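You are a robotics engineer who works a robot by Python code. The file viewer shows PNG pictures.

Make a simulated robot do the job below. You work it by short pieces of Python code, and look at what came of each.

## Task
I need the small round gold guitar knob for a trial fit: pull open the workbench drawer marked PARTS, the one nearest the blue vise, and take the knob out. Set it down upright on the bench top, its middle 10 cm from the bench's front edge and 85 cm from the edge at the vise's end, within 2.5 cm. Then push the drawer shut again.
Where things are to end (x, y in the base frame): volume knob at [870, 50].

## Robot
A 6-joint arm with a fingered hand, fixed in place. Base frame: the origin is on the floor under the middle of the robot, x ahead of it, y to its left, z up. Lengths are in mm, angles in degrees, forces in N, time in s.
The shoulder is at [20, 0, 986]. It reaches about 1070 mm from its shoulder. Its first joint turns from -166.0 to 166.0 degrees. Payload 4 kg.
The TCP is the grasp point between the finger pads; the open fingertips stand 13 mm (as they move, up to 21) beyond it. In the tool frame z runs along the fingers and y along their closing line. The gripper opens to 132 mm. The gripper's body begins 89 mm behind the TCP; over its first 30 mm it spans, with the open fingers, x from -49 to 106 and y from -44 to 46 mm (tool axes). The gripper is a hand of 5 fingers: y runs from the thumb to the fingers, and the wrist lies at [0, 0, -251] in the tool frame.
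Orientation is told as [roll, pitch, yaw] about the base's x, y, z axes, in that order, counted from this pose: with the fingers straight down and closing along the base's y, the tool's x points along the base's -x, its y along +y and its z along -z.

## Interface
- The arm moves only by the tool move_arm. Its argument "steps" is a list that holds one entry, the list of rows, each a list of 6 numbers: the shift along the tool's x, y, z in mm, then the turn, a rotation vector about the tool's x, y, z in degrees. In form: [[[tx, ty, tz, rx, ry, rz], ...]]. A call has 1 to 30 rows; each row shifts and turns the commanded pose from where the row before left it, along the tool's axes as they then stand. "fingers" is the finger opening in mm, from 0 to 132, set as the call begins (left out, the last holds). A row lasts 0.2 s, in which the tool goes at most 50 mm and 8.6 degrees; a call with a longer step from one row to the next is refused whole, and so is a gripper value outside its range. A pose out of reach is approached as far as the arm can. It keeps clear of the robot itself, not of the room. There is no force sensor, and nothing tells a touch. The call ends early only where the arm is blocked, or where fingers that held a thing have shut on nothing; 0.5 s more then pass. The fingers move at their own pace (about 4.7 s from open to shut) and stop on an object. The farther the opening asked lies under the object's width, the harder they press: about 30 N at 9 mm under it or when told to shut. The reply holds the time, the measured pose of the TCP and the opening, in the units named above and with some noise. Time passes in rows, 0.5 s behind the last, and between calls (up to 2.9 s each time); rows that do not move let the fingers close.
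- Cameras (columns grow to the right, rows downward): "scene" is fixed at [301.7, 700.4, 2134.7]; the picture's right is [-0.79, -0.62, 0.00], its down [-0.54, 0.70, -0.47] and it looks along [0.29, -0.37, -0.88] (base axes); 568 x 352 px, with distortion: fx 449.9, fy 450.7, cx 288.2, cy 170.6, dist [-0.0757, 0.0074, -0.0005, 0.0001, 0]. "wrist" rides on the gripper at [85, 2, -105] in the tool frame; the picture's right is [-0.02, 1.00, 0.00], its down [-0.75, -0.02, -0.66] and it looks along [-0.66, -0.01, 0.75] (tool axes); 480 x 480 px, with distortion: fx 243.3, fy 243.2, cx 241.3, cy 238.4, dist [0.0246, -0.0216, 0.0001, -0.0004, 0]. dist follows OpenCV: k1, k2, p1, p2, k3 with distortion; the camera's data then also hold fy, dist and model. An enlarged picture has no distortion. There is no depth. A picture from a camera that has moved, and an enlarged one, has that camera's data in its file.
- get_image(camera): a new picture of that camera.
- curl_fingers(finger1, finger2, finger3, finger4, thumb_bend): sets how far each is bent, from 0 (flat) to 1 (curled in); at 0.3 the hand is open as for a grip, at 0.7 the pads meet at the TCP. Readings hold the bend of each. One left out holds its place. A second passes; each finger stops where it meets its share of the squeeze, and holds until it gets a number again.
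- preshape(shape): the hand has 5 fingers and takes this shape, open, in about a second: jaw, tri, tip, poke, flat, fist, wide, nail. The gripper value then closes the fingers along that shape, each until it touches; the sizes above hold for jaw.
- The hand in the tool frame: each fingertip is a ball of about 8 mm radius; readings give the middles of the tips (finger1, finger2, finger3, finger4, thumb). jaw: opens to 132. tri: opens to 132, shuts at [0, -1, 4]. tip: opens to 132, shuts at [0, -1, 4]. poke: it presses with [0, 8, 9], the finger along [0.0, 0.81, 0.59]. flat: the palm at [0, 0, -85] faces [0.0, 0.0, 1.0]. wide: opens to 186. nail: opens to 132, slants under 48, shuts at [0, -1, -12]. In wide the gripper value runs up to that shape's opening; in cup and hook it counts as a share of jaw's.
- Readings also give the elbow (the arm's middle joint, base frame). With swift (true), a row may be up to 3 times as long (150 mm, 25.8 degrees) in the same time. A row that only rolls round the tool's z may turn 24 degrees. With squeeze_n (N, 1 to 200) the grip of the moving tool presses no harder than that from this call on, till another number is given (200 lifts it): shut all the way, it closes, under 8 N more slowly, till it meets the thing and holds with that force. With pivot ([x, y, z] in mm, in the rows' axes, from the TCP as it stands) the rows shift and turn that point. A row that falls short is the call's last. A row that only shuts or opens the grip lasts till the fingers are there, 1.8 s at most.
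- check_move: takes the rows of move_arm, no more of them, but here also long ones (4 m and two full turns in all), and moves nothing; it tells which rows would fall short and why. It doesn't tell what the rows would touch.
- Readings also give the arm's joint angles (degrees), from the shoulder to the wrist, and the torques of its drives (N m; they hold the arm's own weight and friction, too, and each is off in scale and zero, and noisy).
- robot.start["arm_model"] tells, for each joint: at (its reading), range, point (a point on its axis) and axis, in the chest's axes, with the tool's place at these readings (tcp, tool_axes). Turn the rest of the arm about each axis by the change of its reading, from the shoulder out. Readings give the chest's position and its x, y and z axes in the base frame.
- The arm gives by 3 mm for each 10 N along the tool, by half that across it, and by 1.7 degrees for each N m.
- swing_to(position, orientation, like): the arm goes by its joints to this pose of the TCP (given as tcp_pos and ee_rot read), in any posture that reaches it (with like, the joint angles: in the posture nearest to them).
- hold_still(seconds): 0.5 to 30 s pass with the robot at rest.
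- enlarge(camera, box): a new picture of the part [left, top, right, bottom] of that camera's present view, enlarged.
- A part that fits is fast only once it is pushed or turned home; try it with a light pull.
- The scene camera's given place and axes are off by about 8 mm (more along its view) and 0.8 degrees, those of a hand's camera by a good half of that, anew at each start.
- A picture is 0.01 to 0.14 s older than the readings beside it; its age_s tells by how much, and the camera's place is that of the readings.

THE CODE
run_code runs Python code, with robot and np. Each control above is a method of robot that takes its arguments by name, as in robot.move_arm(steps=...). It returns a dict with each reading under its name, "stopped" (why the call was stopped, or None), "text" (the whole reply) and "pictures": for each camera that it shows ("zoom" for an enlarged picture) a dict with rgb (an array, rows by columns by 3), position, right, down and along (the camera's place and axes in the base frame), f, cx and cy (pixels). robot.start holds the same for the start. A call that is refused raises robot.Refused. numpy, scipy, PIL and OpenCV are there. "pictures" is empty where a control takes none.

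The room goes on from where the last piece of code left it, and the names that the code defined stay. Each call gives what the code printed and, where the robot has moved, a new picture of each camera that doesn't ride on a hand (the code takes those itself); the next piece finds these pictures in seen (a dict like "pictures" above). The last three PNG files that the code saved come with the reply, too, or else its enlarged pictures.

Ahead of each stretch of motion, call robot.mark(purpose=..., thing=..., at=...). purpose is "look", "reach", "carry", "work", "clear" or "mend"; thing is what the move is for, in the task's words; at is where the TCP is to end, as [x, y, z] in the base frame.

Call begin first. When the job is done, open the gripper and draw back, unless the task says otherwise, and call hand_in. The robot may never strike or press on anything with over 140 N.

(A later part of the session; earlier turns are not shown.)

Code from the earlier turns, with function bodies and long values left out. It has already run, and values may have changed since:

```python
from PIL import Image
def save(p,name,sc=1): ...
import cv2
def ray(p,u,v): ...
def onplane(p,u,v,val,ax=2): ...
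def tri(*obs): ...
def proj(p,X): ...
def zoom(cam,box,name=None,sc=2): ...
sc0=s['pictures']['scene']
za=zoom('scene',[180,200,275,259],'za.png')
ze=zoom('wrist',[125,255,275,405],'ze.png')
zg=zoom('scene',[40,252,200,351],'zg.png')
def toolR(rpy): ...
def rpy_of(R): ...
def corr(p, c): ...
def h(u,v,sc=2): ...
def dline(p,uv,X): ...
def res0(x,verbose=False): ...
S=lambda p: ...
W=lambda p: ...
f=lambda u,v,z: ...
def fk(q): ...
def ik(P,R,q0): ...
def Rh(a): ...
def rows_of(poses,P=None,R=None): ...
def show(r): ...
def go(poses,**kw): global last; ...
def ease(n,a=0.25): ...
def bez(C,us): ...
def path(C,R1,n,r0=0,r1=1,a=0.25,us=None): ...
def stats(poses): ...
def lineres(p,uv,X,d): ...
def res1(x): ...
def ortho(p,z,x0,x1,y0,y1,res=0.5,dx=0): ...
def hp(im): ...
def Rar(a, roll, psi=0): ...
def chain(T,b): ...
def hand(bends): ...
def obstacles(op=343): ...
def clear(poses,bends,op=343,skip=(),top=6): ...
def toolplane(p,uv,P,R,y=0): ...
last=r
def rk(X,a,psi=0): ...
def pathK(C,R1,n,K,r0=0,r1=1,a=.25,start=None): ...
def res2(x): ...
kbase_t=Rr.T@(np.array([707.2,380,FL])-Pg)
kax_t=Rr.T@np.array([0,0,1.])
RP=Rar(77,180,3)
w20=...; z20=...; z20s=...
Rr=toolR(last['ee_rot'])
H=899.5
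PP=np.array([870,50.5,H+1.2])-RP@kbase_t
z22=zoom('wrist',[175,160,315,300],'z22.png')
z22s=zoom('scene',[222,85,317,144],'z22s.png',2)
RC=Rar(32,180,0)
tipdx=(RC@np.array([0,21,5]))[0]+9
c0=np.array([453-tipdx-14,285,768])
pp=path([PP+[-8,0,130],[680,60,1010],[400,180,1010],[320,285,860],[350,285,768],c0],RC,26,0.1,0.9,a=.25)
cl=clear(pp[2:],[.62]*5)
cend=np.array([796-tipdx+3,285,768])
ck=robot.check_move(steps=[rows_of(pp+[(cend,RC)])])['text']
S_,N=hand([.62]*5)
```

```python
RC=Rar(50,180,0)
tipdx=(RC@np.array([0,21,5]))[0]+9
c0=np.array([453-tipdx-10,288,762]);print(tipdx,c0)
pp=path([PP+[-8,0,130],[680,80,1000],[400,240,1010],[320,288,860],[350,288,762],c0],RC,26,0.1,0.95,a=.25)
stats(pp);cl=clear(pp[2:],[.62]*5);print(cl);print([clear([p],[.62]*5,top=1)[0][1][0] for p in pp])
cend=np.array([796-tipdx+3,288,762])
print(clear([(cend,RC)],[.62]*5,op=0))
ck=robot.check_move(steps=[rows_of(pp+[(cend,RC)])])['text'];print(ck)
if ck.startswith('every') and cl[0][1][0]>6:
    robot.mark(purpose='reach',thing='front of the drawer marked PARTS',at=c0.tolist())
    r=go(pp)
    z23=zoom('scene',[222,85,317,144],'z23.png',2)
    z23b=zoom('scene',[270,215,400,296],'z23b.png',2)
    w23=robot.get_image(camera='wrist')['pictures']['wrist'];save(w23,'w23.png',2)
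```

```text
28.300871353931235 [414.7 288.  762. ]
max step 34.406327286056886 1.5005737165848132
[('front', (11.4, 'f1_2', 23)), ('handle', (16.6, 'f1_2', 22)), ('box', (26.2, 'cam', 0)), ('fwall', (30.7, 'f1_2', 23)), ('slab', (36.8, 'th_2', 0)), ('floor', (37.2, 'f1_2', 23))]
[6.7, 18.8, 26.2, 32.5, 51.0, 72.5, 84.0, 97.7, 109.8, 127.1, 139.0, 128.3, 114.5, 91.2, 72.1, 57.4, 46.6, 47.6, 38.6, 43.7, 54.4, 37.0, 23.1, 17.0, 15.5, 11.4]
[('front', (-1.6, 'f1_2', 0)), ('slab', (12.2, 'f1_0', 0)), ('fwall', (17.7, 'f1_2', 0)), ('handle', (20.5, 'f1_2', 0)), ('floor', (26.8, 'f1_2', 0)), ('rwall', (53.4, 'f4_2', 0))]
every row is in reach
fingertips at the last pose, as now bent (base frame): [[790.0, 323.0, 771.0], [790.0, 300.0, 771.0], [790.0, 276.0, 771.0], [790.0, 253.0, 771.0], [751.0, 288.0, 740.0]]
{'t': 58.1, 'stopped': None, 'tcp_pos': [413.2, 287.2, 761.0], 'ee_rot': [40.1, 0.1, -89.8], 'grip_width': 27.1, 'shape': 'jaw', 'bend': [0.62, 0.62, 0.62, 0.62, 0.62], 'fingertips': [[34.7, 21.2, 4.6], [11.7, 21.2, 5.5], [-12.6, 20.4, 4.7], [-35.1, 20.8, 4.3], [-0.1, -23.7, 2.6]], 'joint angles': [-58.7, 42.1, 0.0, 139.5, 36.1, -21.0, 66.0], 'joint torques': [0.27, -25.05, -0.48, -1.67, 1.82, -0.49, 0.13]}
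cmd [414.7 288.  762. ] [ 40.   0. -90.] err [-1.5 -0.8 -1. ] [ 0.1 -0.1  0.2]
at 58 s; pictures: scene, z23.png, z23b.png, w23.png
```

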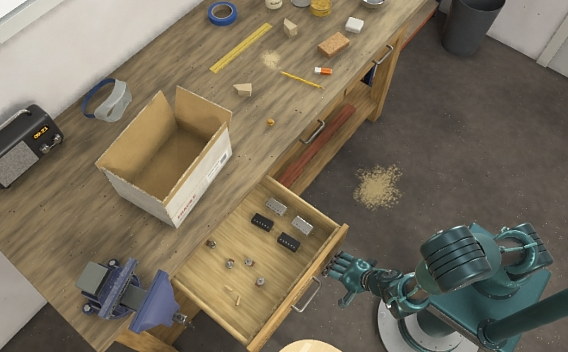

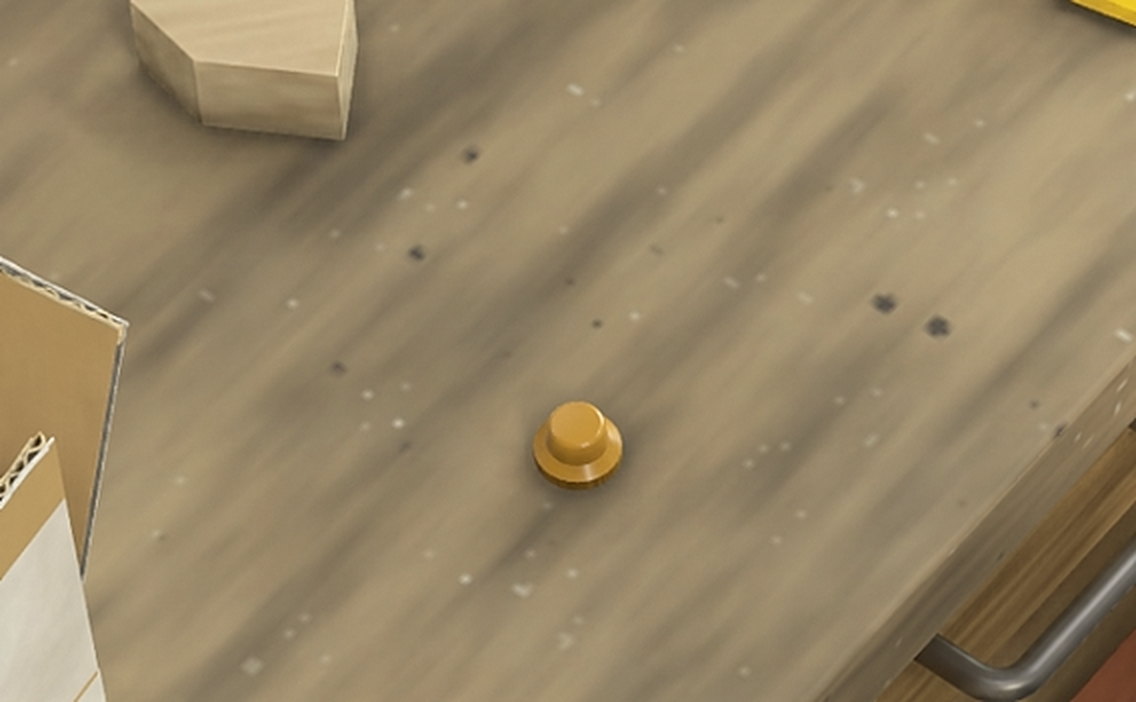

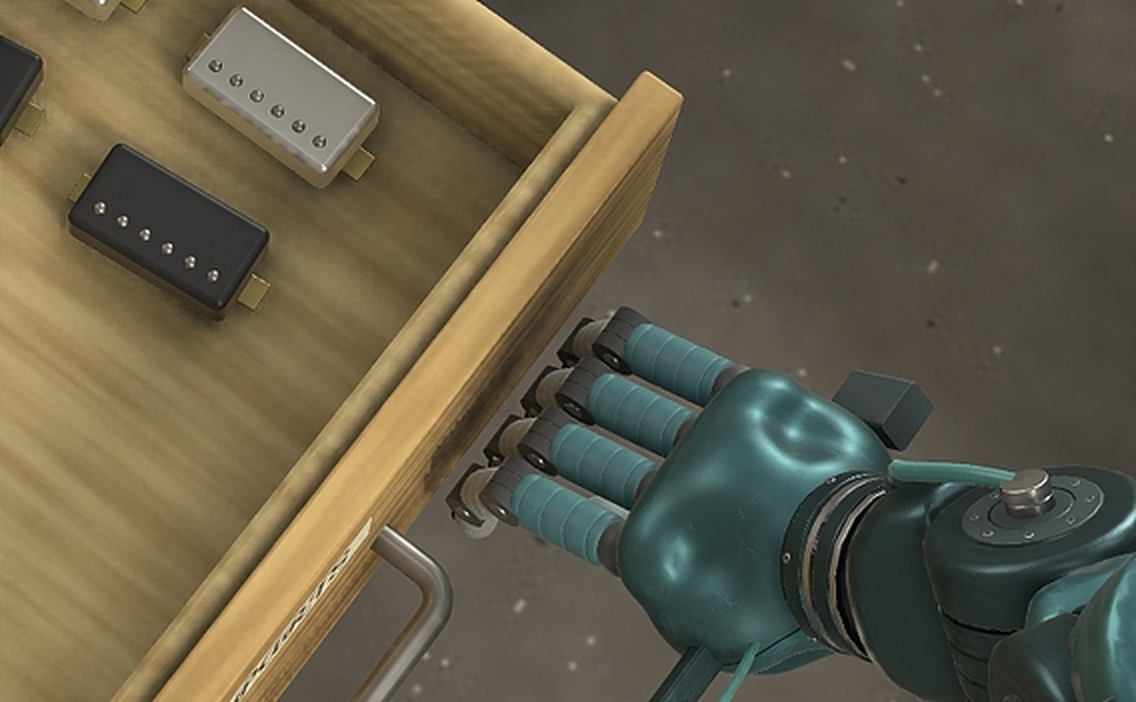

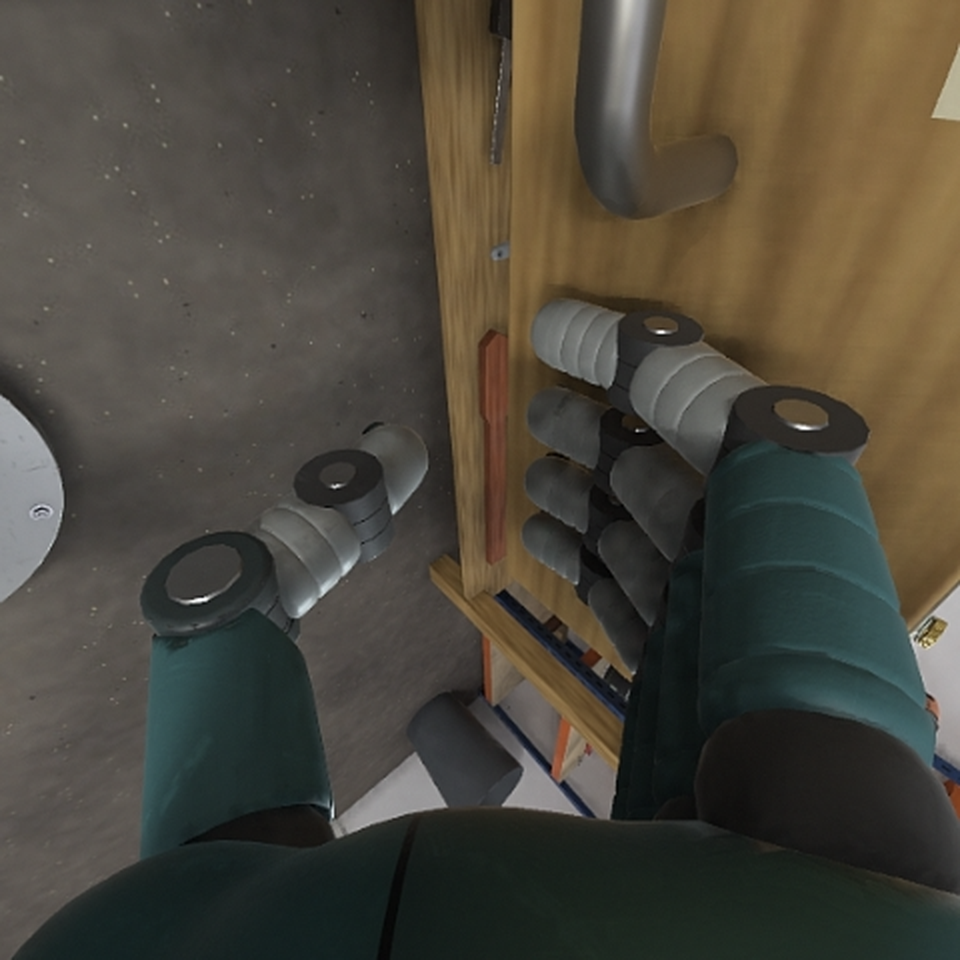

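```python
c1=np.array([764,288,761.])
robot.mark(purpose='work',thing='drawer marked PARTS (push shut)',at=[770,288,761])
pp=path([c1],RC,24,a=.35);stats(pp)
r=go(pp)
z24=zoom('scene',[180,200,275,259],'z24.png',2)
w24=robot.get_image(camera='wrist')['pictures']['wrist'];save(w24,'w24.png',2)
Image.fromarray(((z24['rgb'].astype(float)+za['rgb'])/2).astype('uint8')).resize((1136,702),Image.LANCZOS).save('mix.png')
```

```text
max step 19.502773229139454 7.171349211884942e-15
{'t': 63.4, 'stopped': None, 'tcp_pos': [762.4, 287.0, 759.8], 'ee_rot': [40.3, 0.1, -89.9], 'grip_width': 26.1, 'shape': 'jaw', 'bend': [0.62, 0.62, 0.62, 0.62, 0.62], 'fingertips': [[34.7, 21.2, 4.6], [12.3, 21.3, 5.8], [-12.3, 21.1, 6.7], [-35.0, 20.7, 5.9], [-0.1, -23.7, 2.6]], 'joint angles': [-28.6, 55.9, 0.0, 86.5, 18.0, 0.8, 22.3], 'joint torques': [1.14, -35.04, -0.46, -10.69, 1.07, -1.57, 0.12]}
cmd [764. 288. 761.] [ 40.   0. -90.] err [-1.6 -1.  -1.2] [ 0.1 -0.3  0.1]
at 63 s; pictures: scene, z24.png, w24.png, mix.png
```

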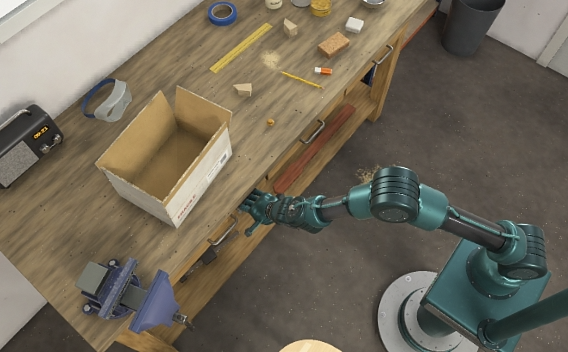

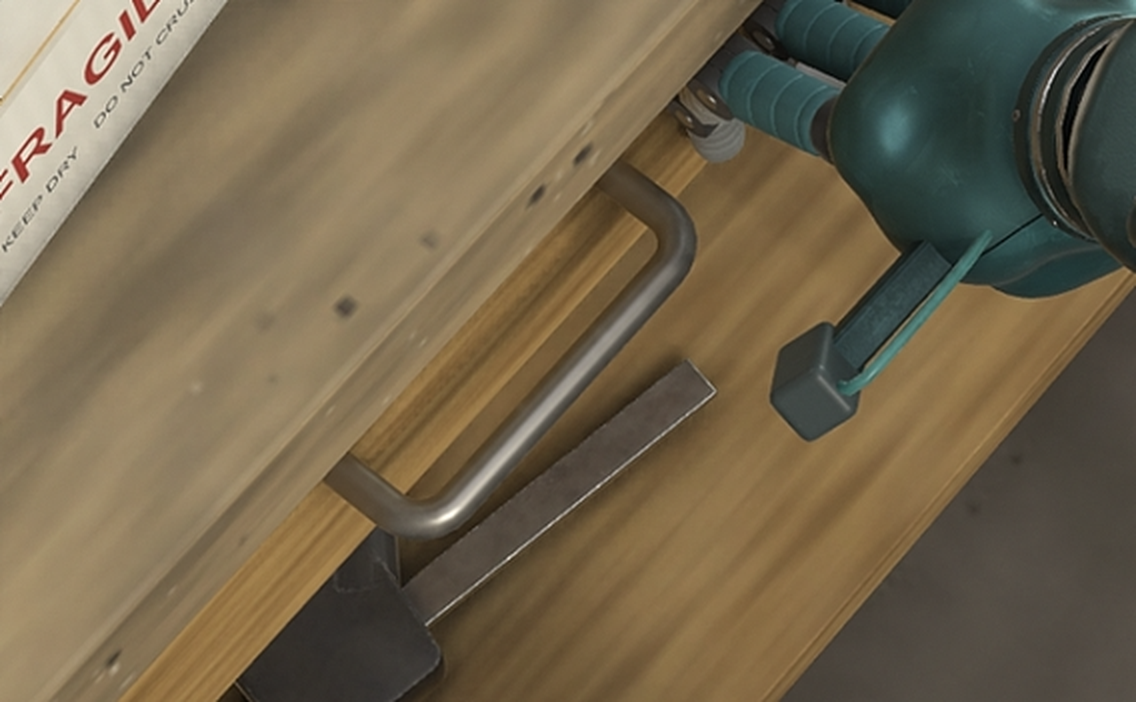

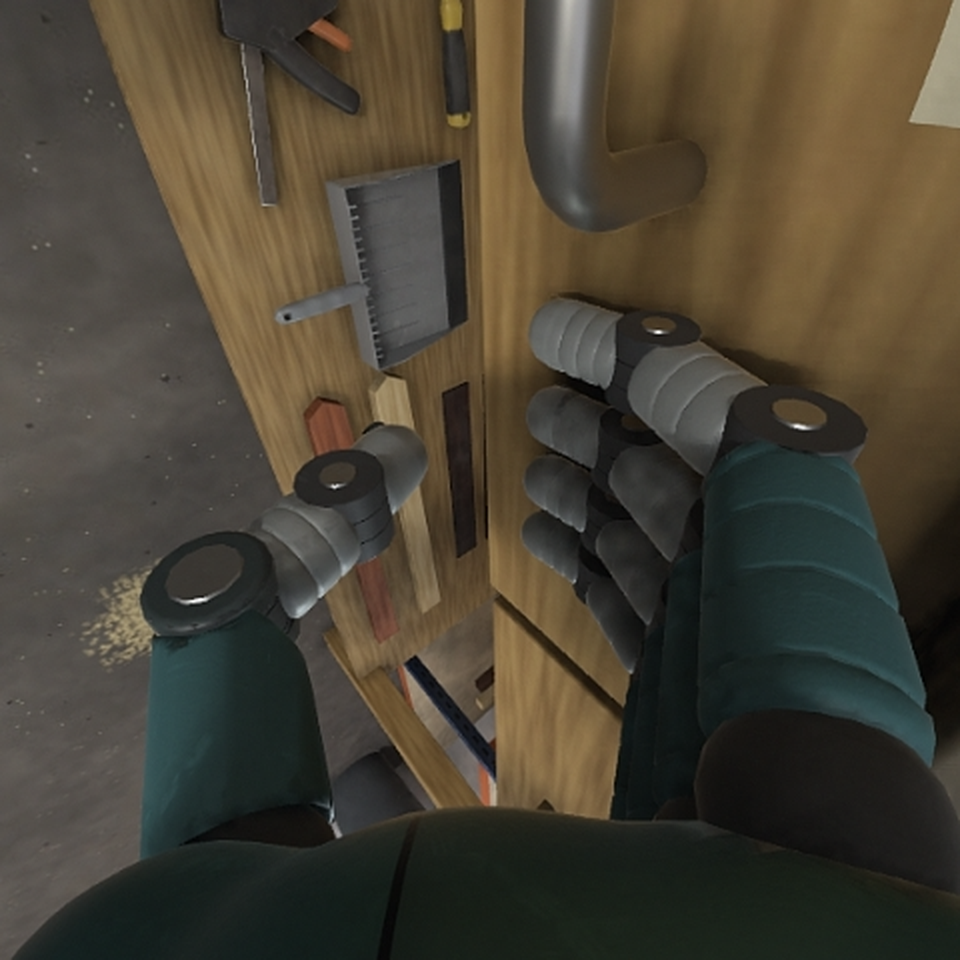

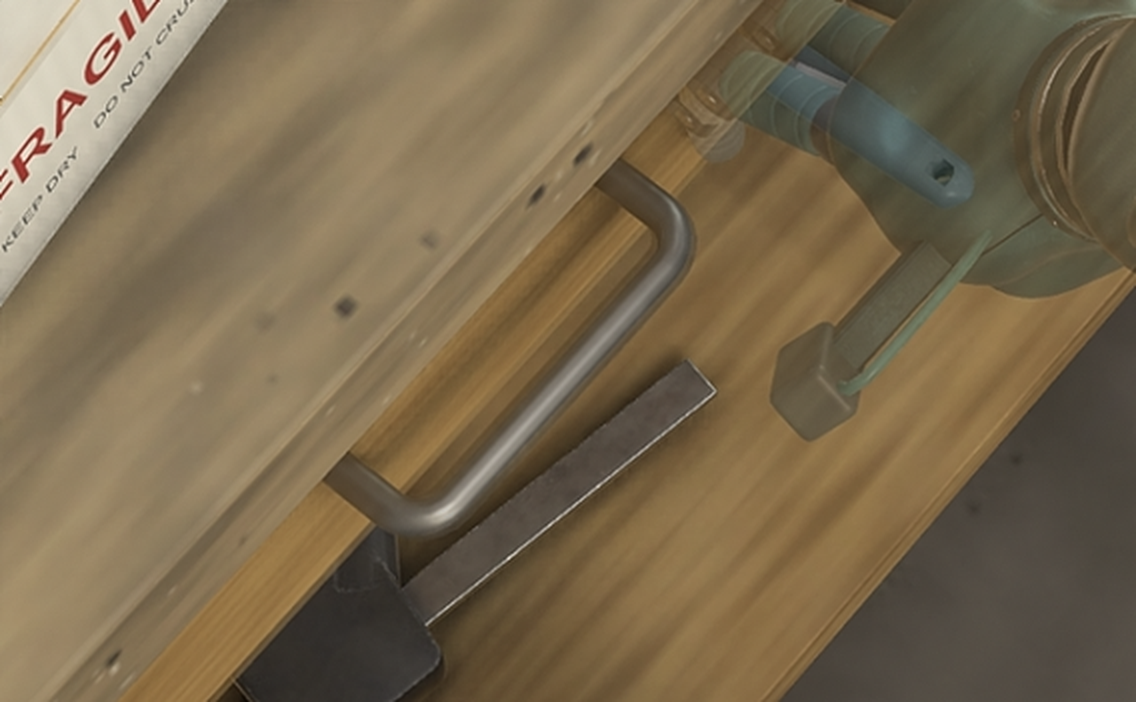

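```python
robot.mark(purpose='work',thing='drawer marked PARTS (push shut)',at=[768,288,761])
r=go([(c1+[2,0,0],RC),(c1+[4,0,0],RC)])
fin=np.array([590,270,900.])
pp=path([[690,288,765],fin],RC,18,a=.25)
print(clear(pp[4:],[.55]*5,op=0,top=2),clear(pp[8:],[.3]*5,op=0,top=2))
robot.mark(purpose='clear',thing='drawer marked PARTS',at=fin.tolist())
r=go(path([c1+[-32,0,2]],RC,3,a=.4))
r=go(path([[670,286,780],fin],RC,16,a=.25),fingers=132,squeeze_n=200)
z25=zoom('scene',[180,200,275,259])
Image.fromarray(((z25['rgb'].astype(float)+za['rgb'])/2).astype('uint8')).resize((1136,702),Image.LANCZOS).save('mix.png')
g_=lambda p:np.asarray(p['rgb']).astype('float32').mean(2)
m=cv2.matchTemplate(g_(z25)[95:165,290:365],g_(za)[105:155,300:355],cv2.TM_CCOEFF_NORMED);print('handle shift px',np.array(cv2.minMaxLoc(m)[3])-10)
z26=zoom('scene',[222,85,317,144],'z26.png',2)
scf=robot.get_image(camera='scene')['pictures']['scene']
Image.fromarray(np.vstack([sc0['rgb'],scf['rgb']]).astype('uint8')).resize((1136,1408),Image.LANCZOS).save('cmp.png')
print('knob',onplane(S(z26),*h(576,423),H+14.7),'bench corner',onplane(S(zg),*h(415,695),H))
```

```text
{'t': 64.4, 'stopped': None, 'tcp_pos': [764.9, 288.7, 761.3], 'ee_rot': [40.5, 0.1, -89.9], 'grip_width': 26.0, 'shape': 'jaw', 'bend': [0.62, 0.63, 0.63, 0.63, 0.62], 'fingertips': [[35.1, 20.9, 4.6], [12.3, 19.6, 4.8], [-12.4, 19.9, 5.2], [-35.1, 20.6, 5.2], [-0.1, -23.7, 2.6]], 'joint angles': [-28.5, 56.1, 0.0, 86.0, 17.9, 0.9, 22.1], 'joint torques': [2.33, -35.2, -0.57, -11.66, 1.49, -2.08, 0.12]}
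cmd [768. 288. 761.] [ 40.   0. -90.] err [-3.1  0.7  0.3] [ 0.1 -0.5  0.1]
[('handle', (23.7, 'f1_2', 0)), ('slab', (36.9, 'f1_1', 0))] [('slab', (35.4, 'f1_2', 0)), ('front', (62.1, 'f1_2', 0))]
{'t': 65.5, 'stopped': None, 'tcp_pos': [732.7, 287.8, 762.9], 'ee_rot': [40.3, 0.2, -89.9], 'grip_width': 27.2, 'shape': 'jaw', 'bend': [0.62, 0.62, 0.62, 0.62, 0.62], 'fingertips': [[35.1, 20.5, 5.1], [12.0, 21.1, 5.3], [-12.3, 20.6, 3.9], [-35.3, 20.5, 4.9], [-0.1, -23.7, 2.6]], 'joint angles': [-30.1, 53.3, 0.0, 92.7, 18.7, -2.2, 24.5], 'joint torques': [-0.04, -33.53, -0.57, -8.43, 0.92, -0.88, 0.17]}
cmd [732. 288. 763.] [ 40.   0. -90.] err [ 0.7 -0.2 -0.1] [ 0.2 -0.3  0.1]
{'t': 69.1, 'stopped': None, 'tcp_pos': [589.3, 270.1, 898.0], 'ee_rot': [40.2, 0.2, -89.9], 'grip_width': 131.2, 'shape': 'jaw', 'bend': [0.3, 0.3, 0.3, 0.3, 0.25], 'fingertips': [[34.3, 74.1, 5.0], [11.8, 74.0, 5.0], [-12.2, 74.4, 4.5], [-35.0, 73.4, 5.8], [0.6, -76.0, 2.8]], 'joint angles': [-37.3, 29.6, 0.0, 117.0, 22.8, -0.5, 30.3], 'joint torques': [-0.04, -25.63, -0.48, -8.2, 1.16, -0.87, 0.12]}
cmd [590. 270. 900.] [ 40.   0. -90.] err [-0.7  0.1 -2. ] [ 0.2 -0.2  0.1]
handle shift px [0 0]
knob [869.58  50.18 914.2 ] bench corner [768.52 899.61 899.5 ]
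at 69 s; pictures: scene, mix.png, z26.png, cmp.png
```

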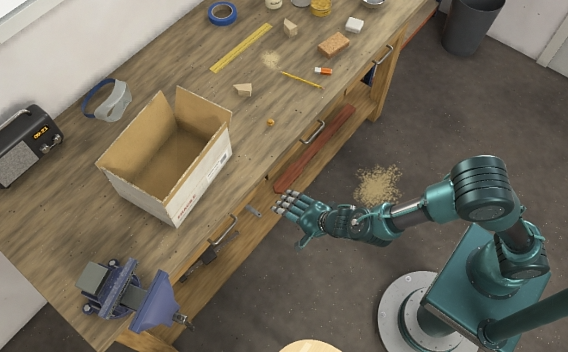

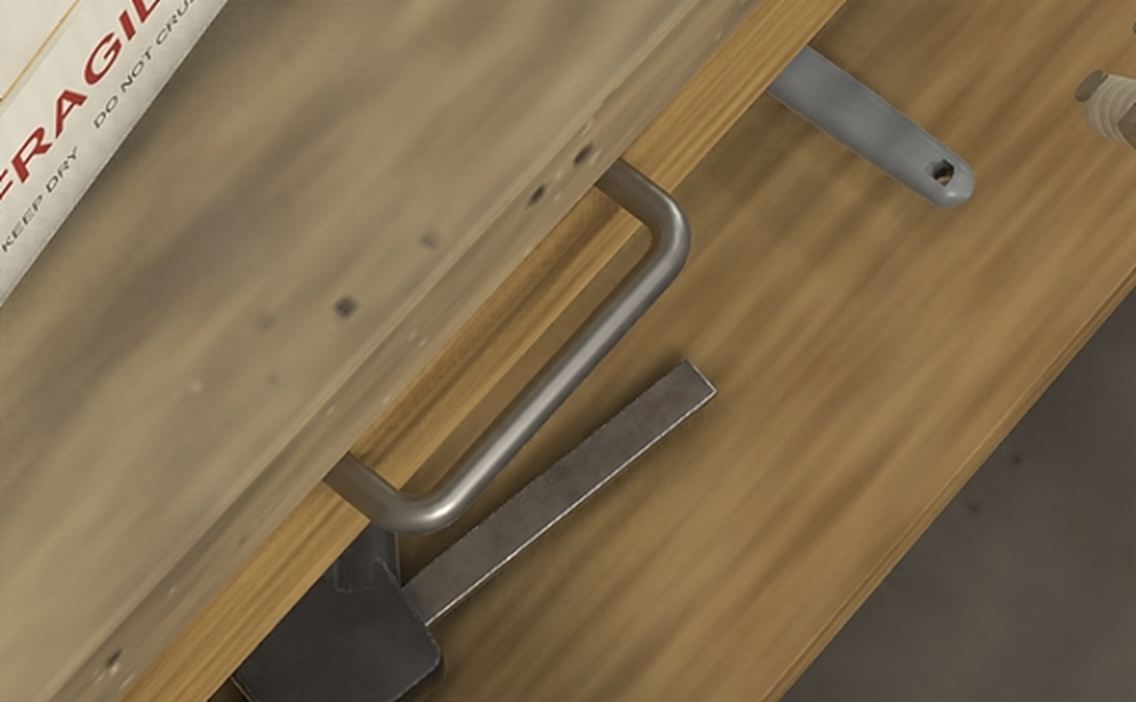

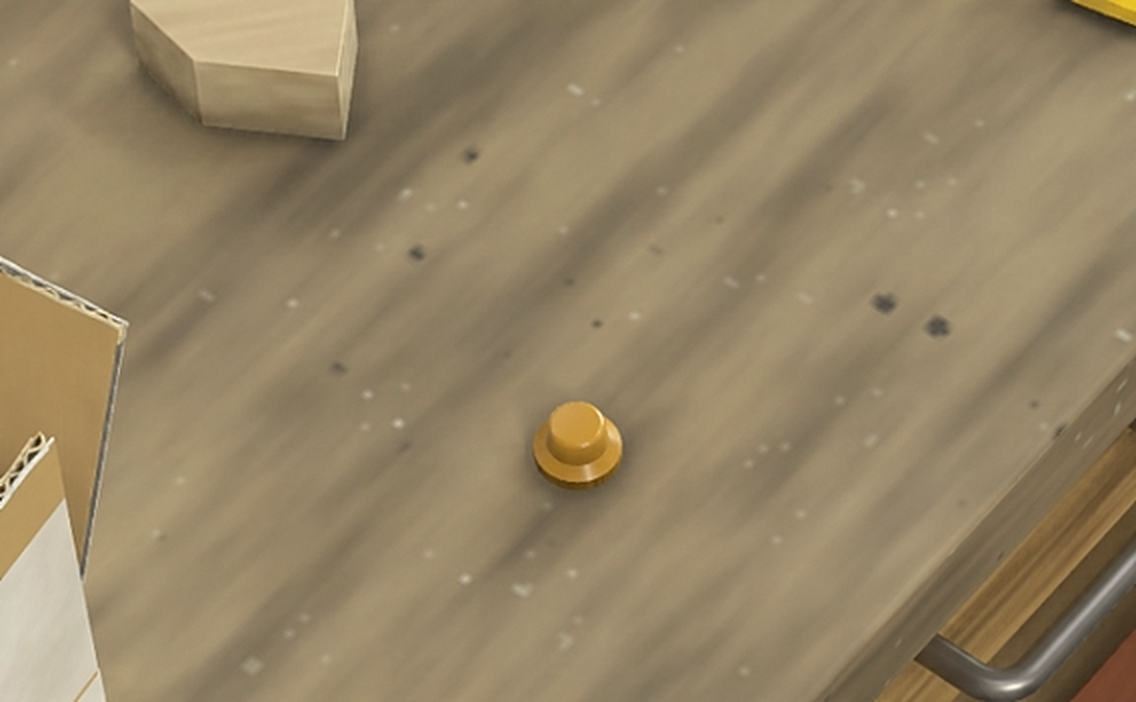

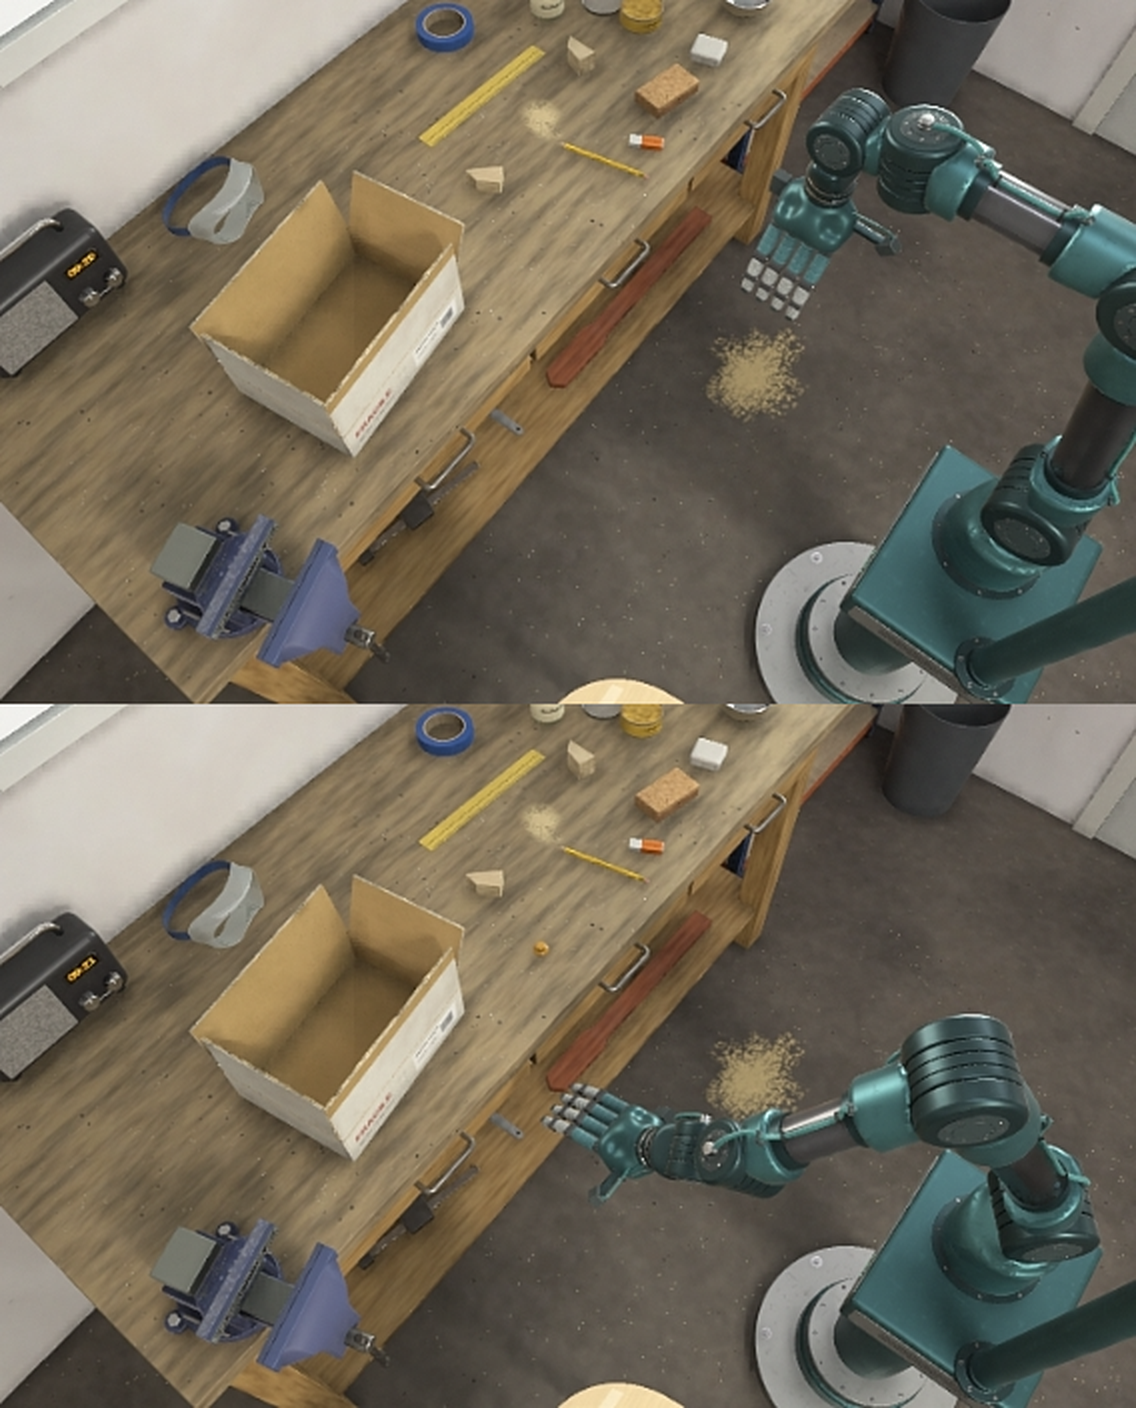

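Request:
hand_in()

```text
Handed in.
```

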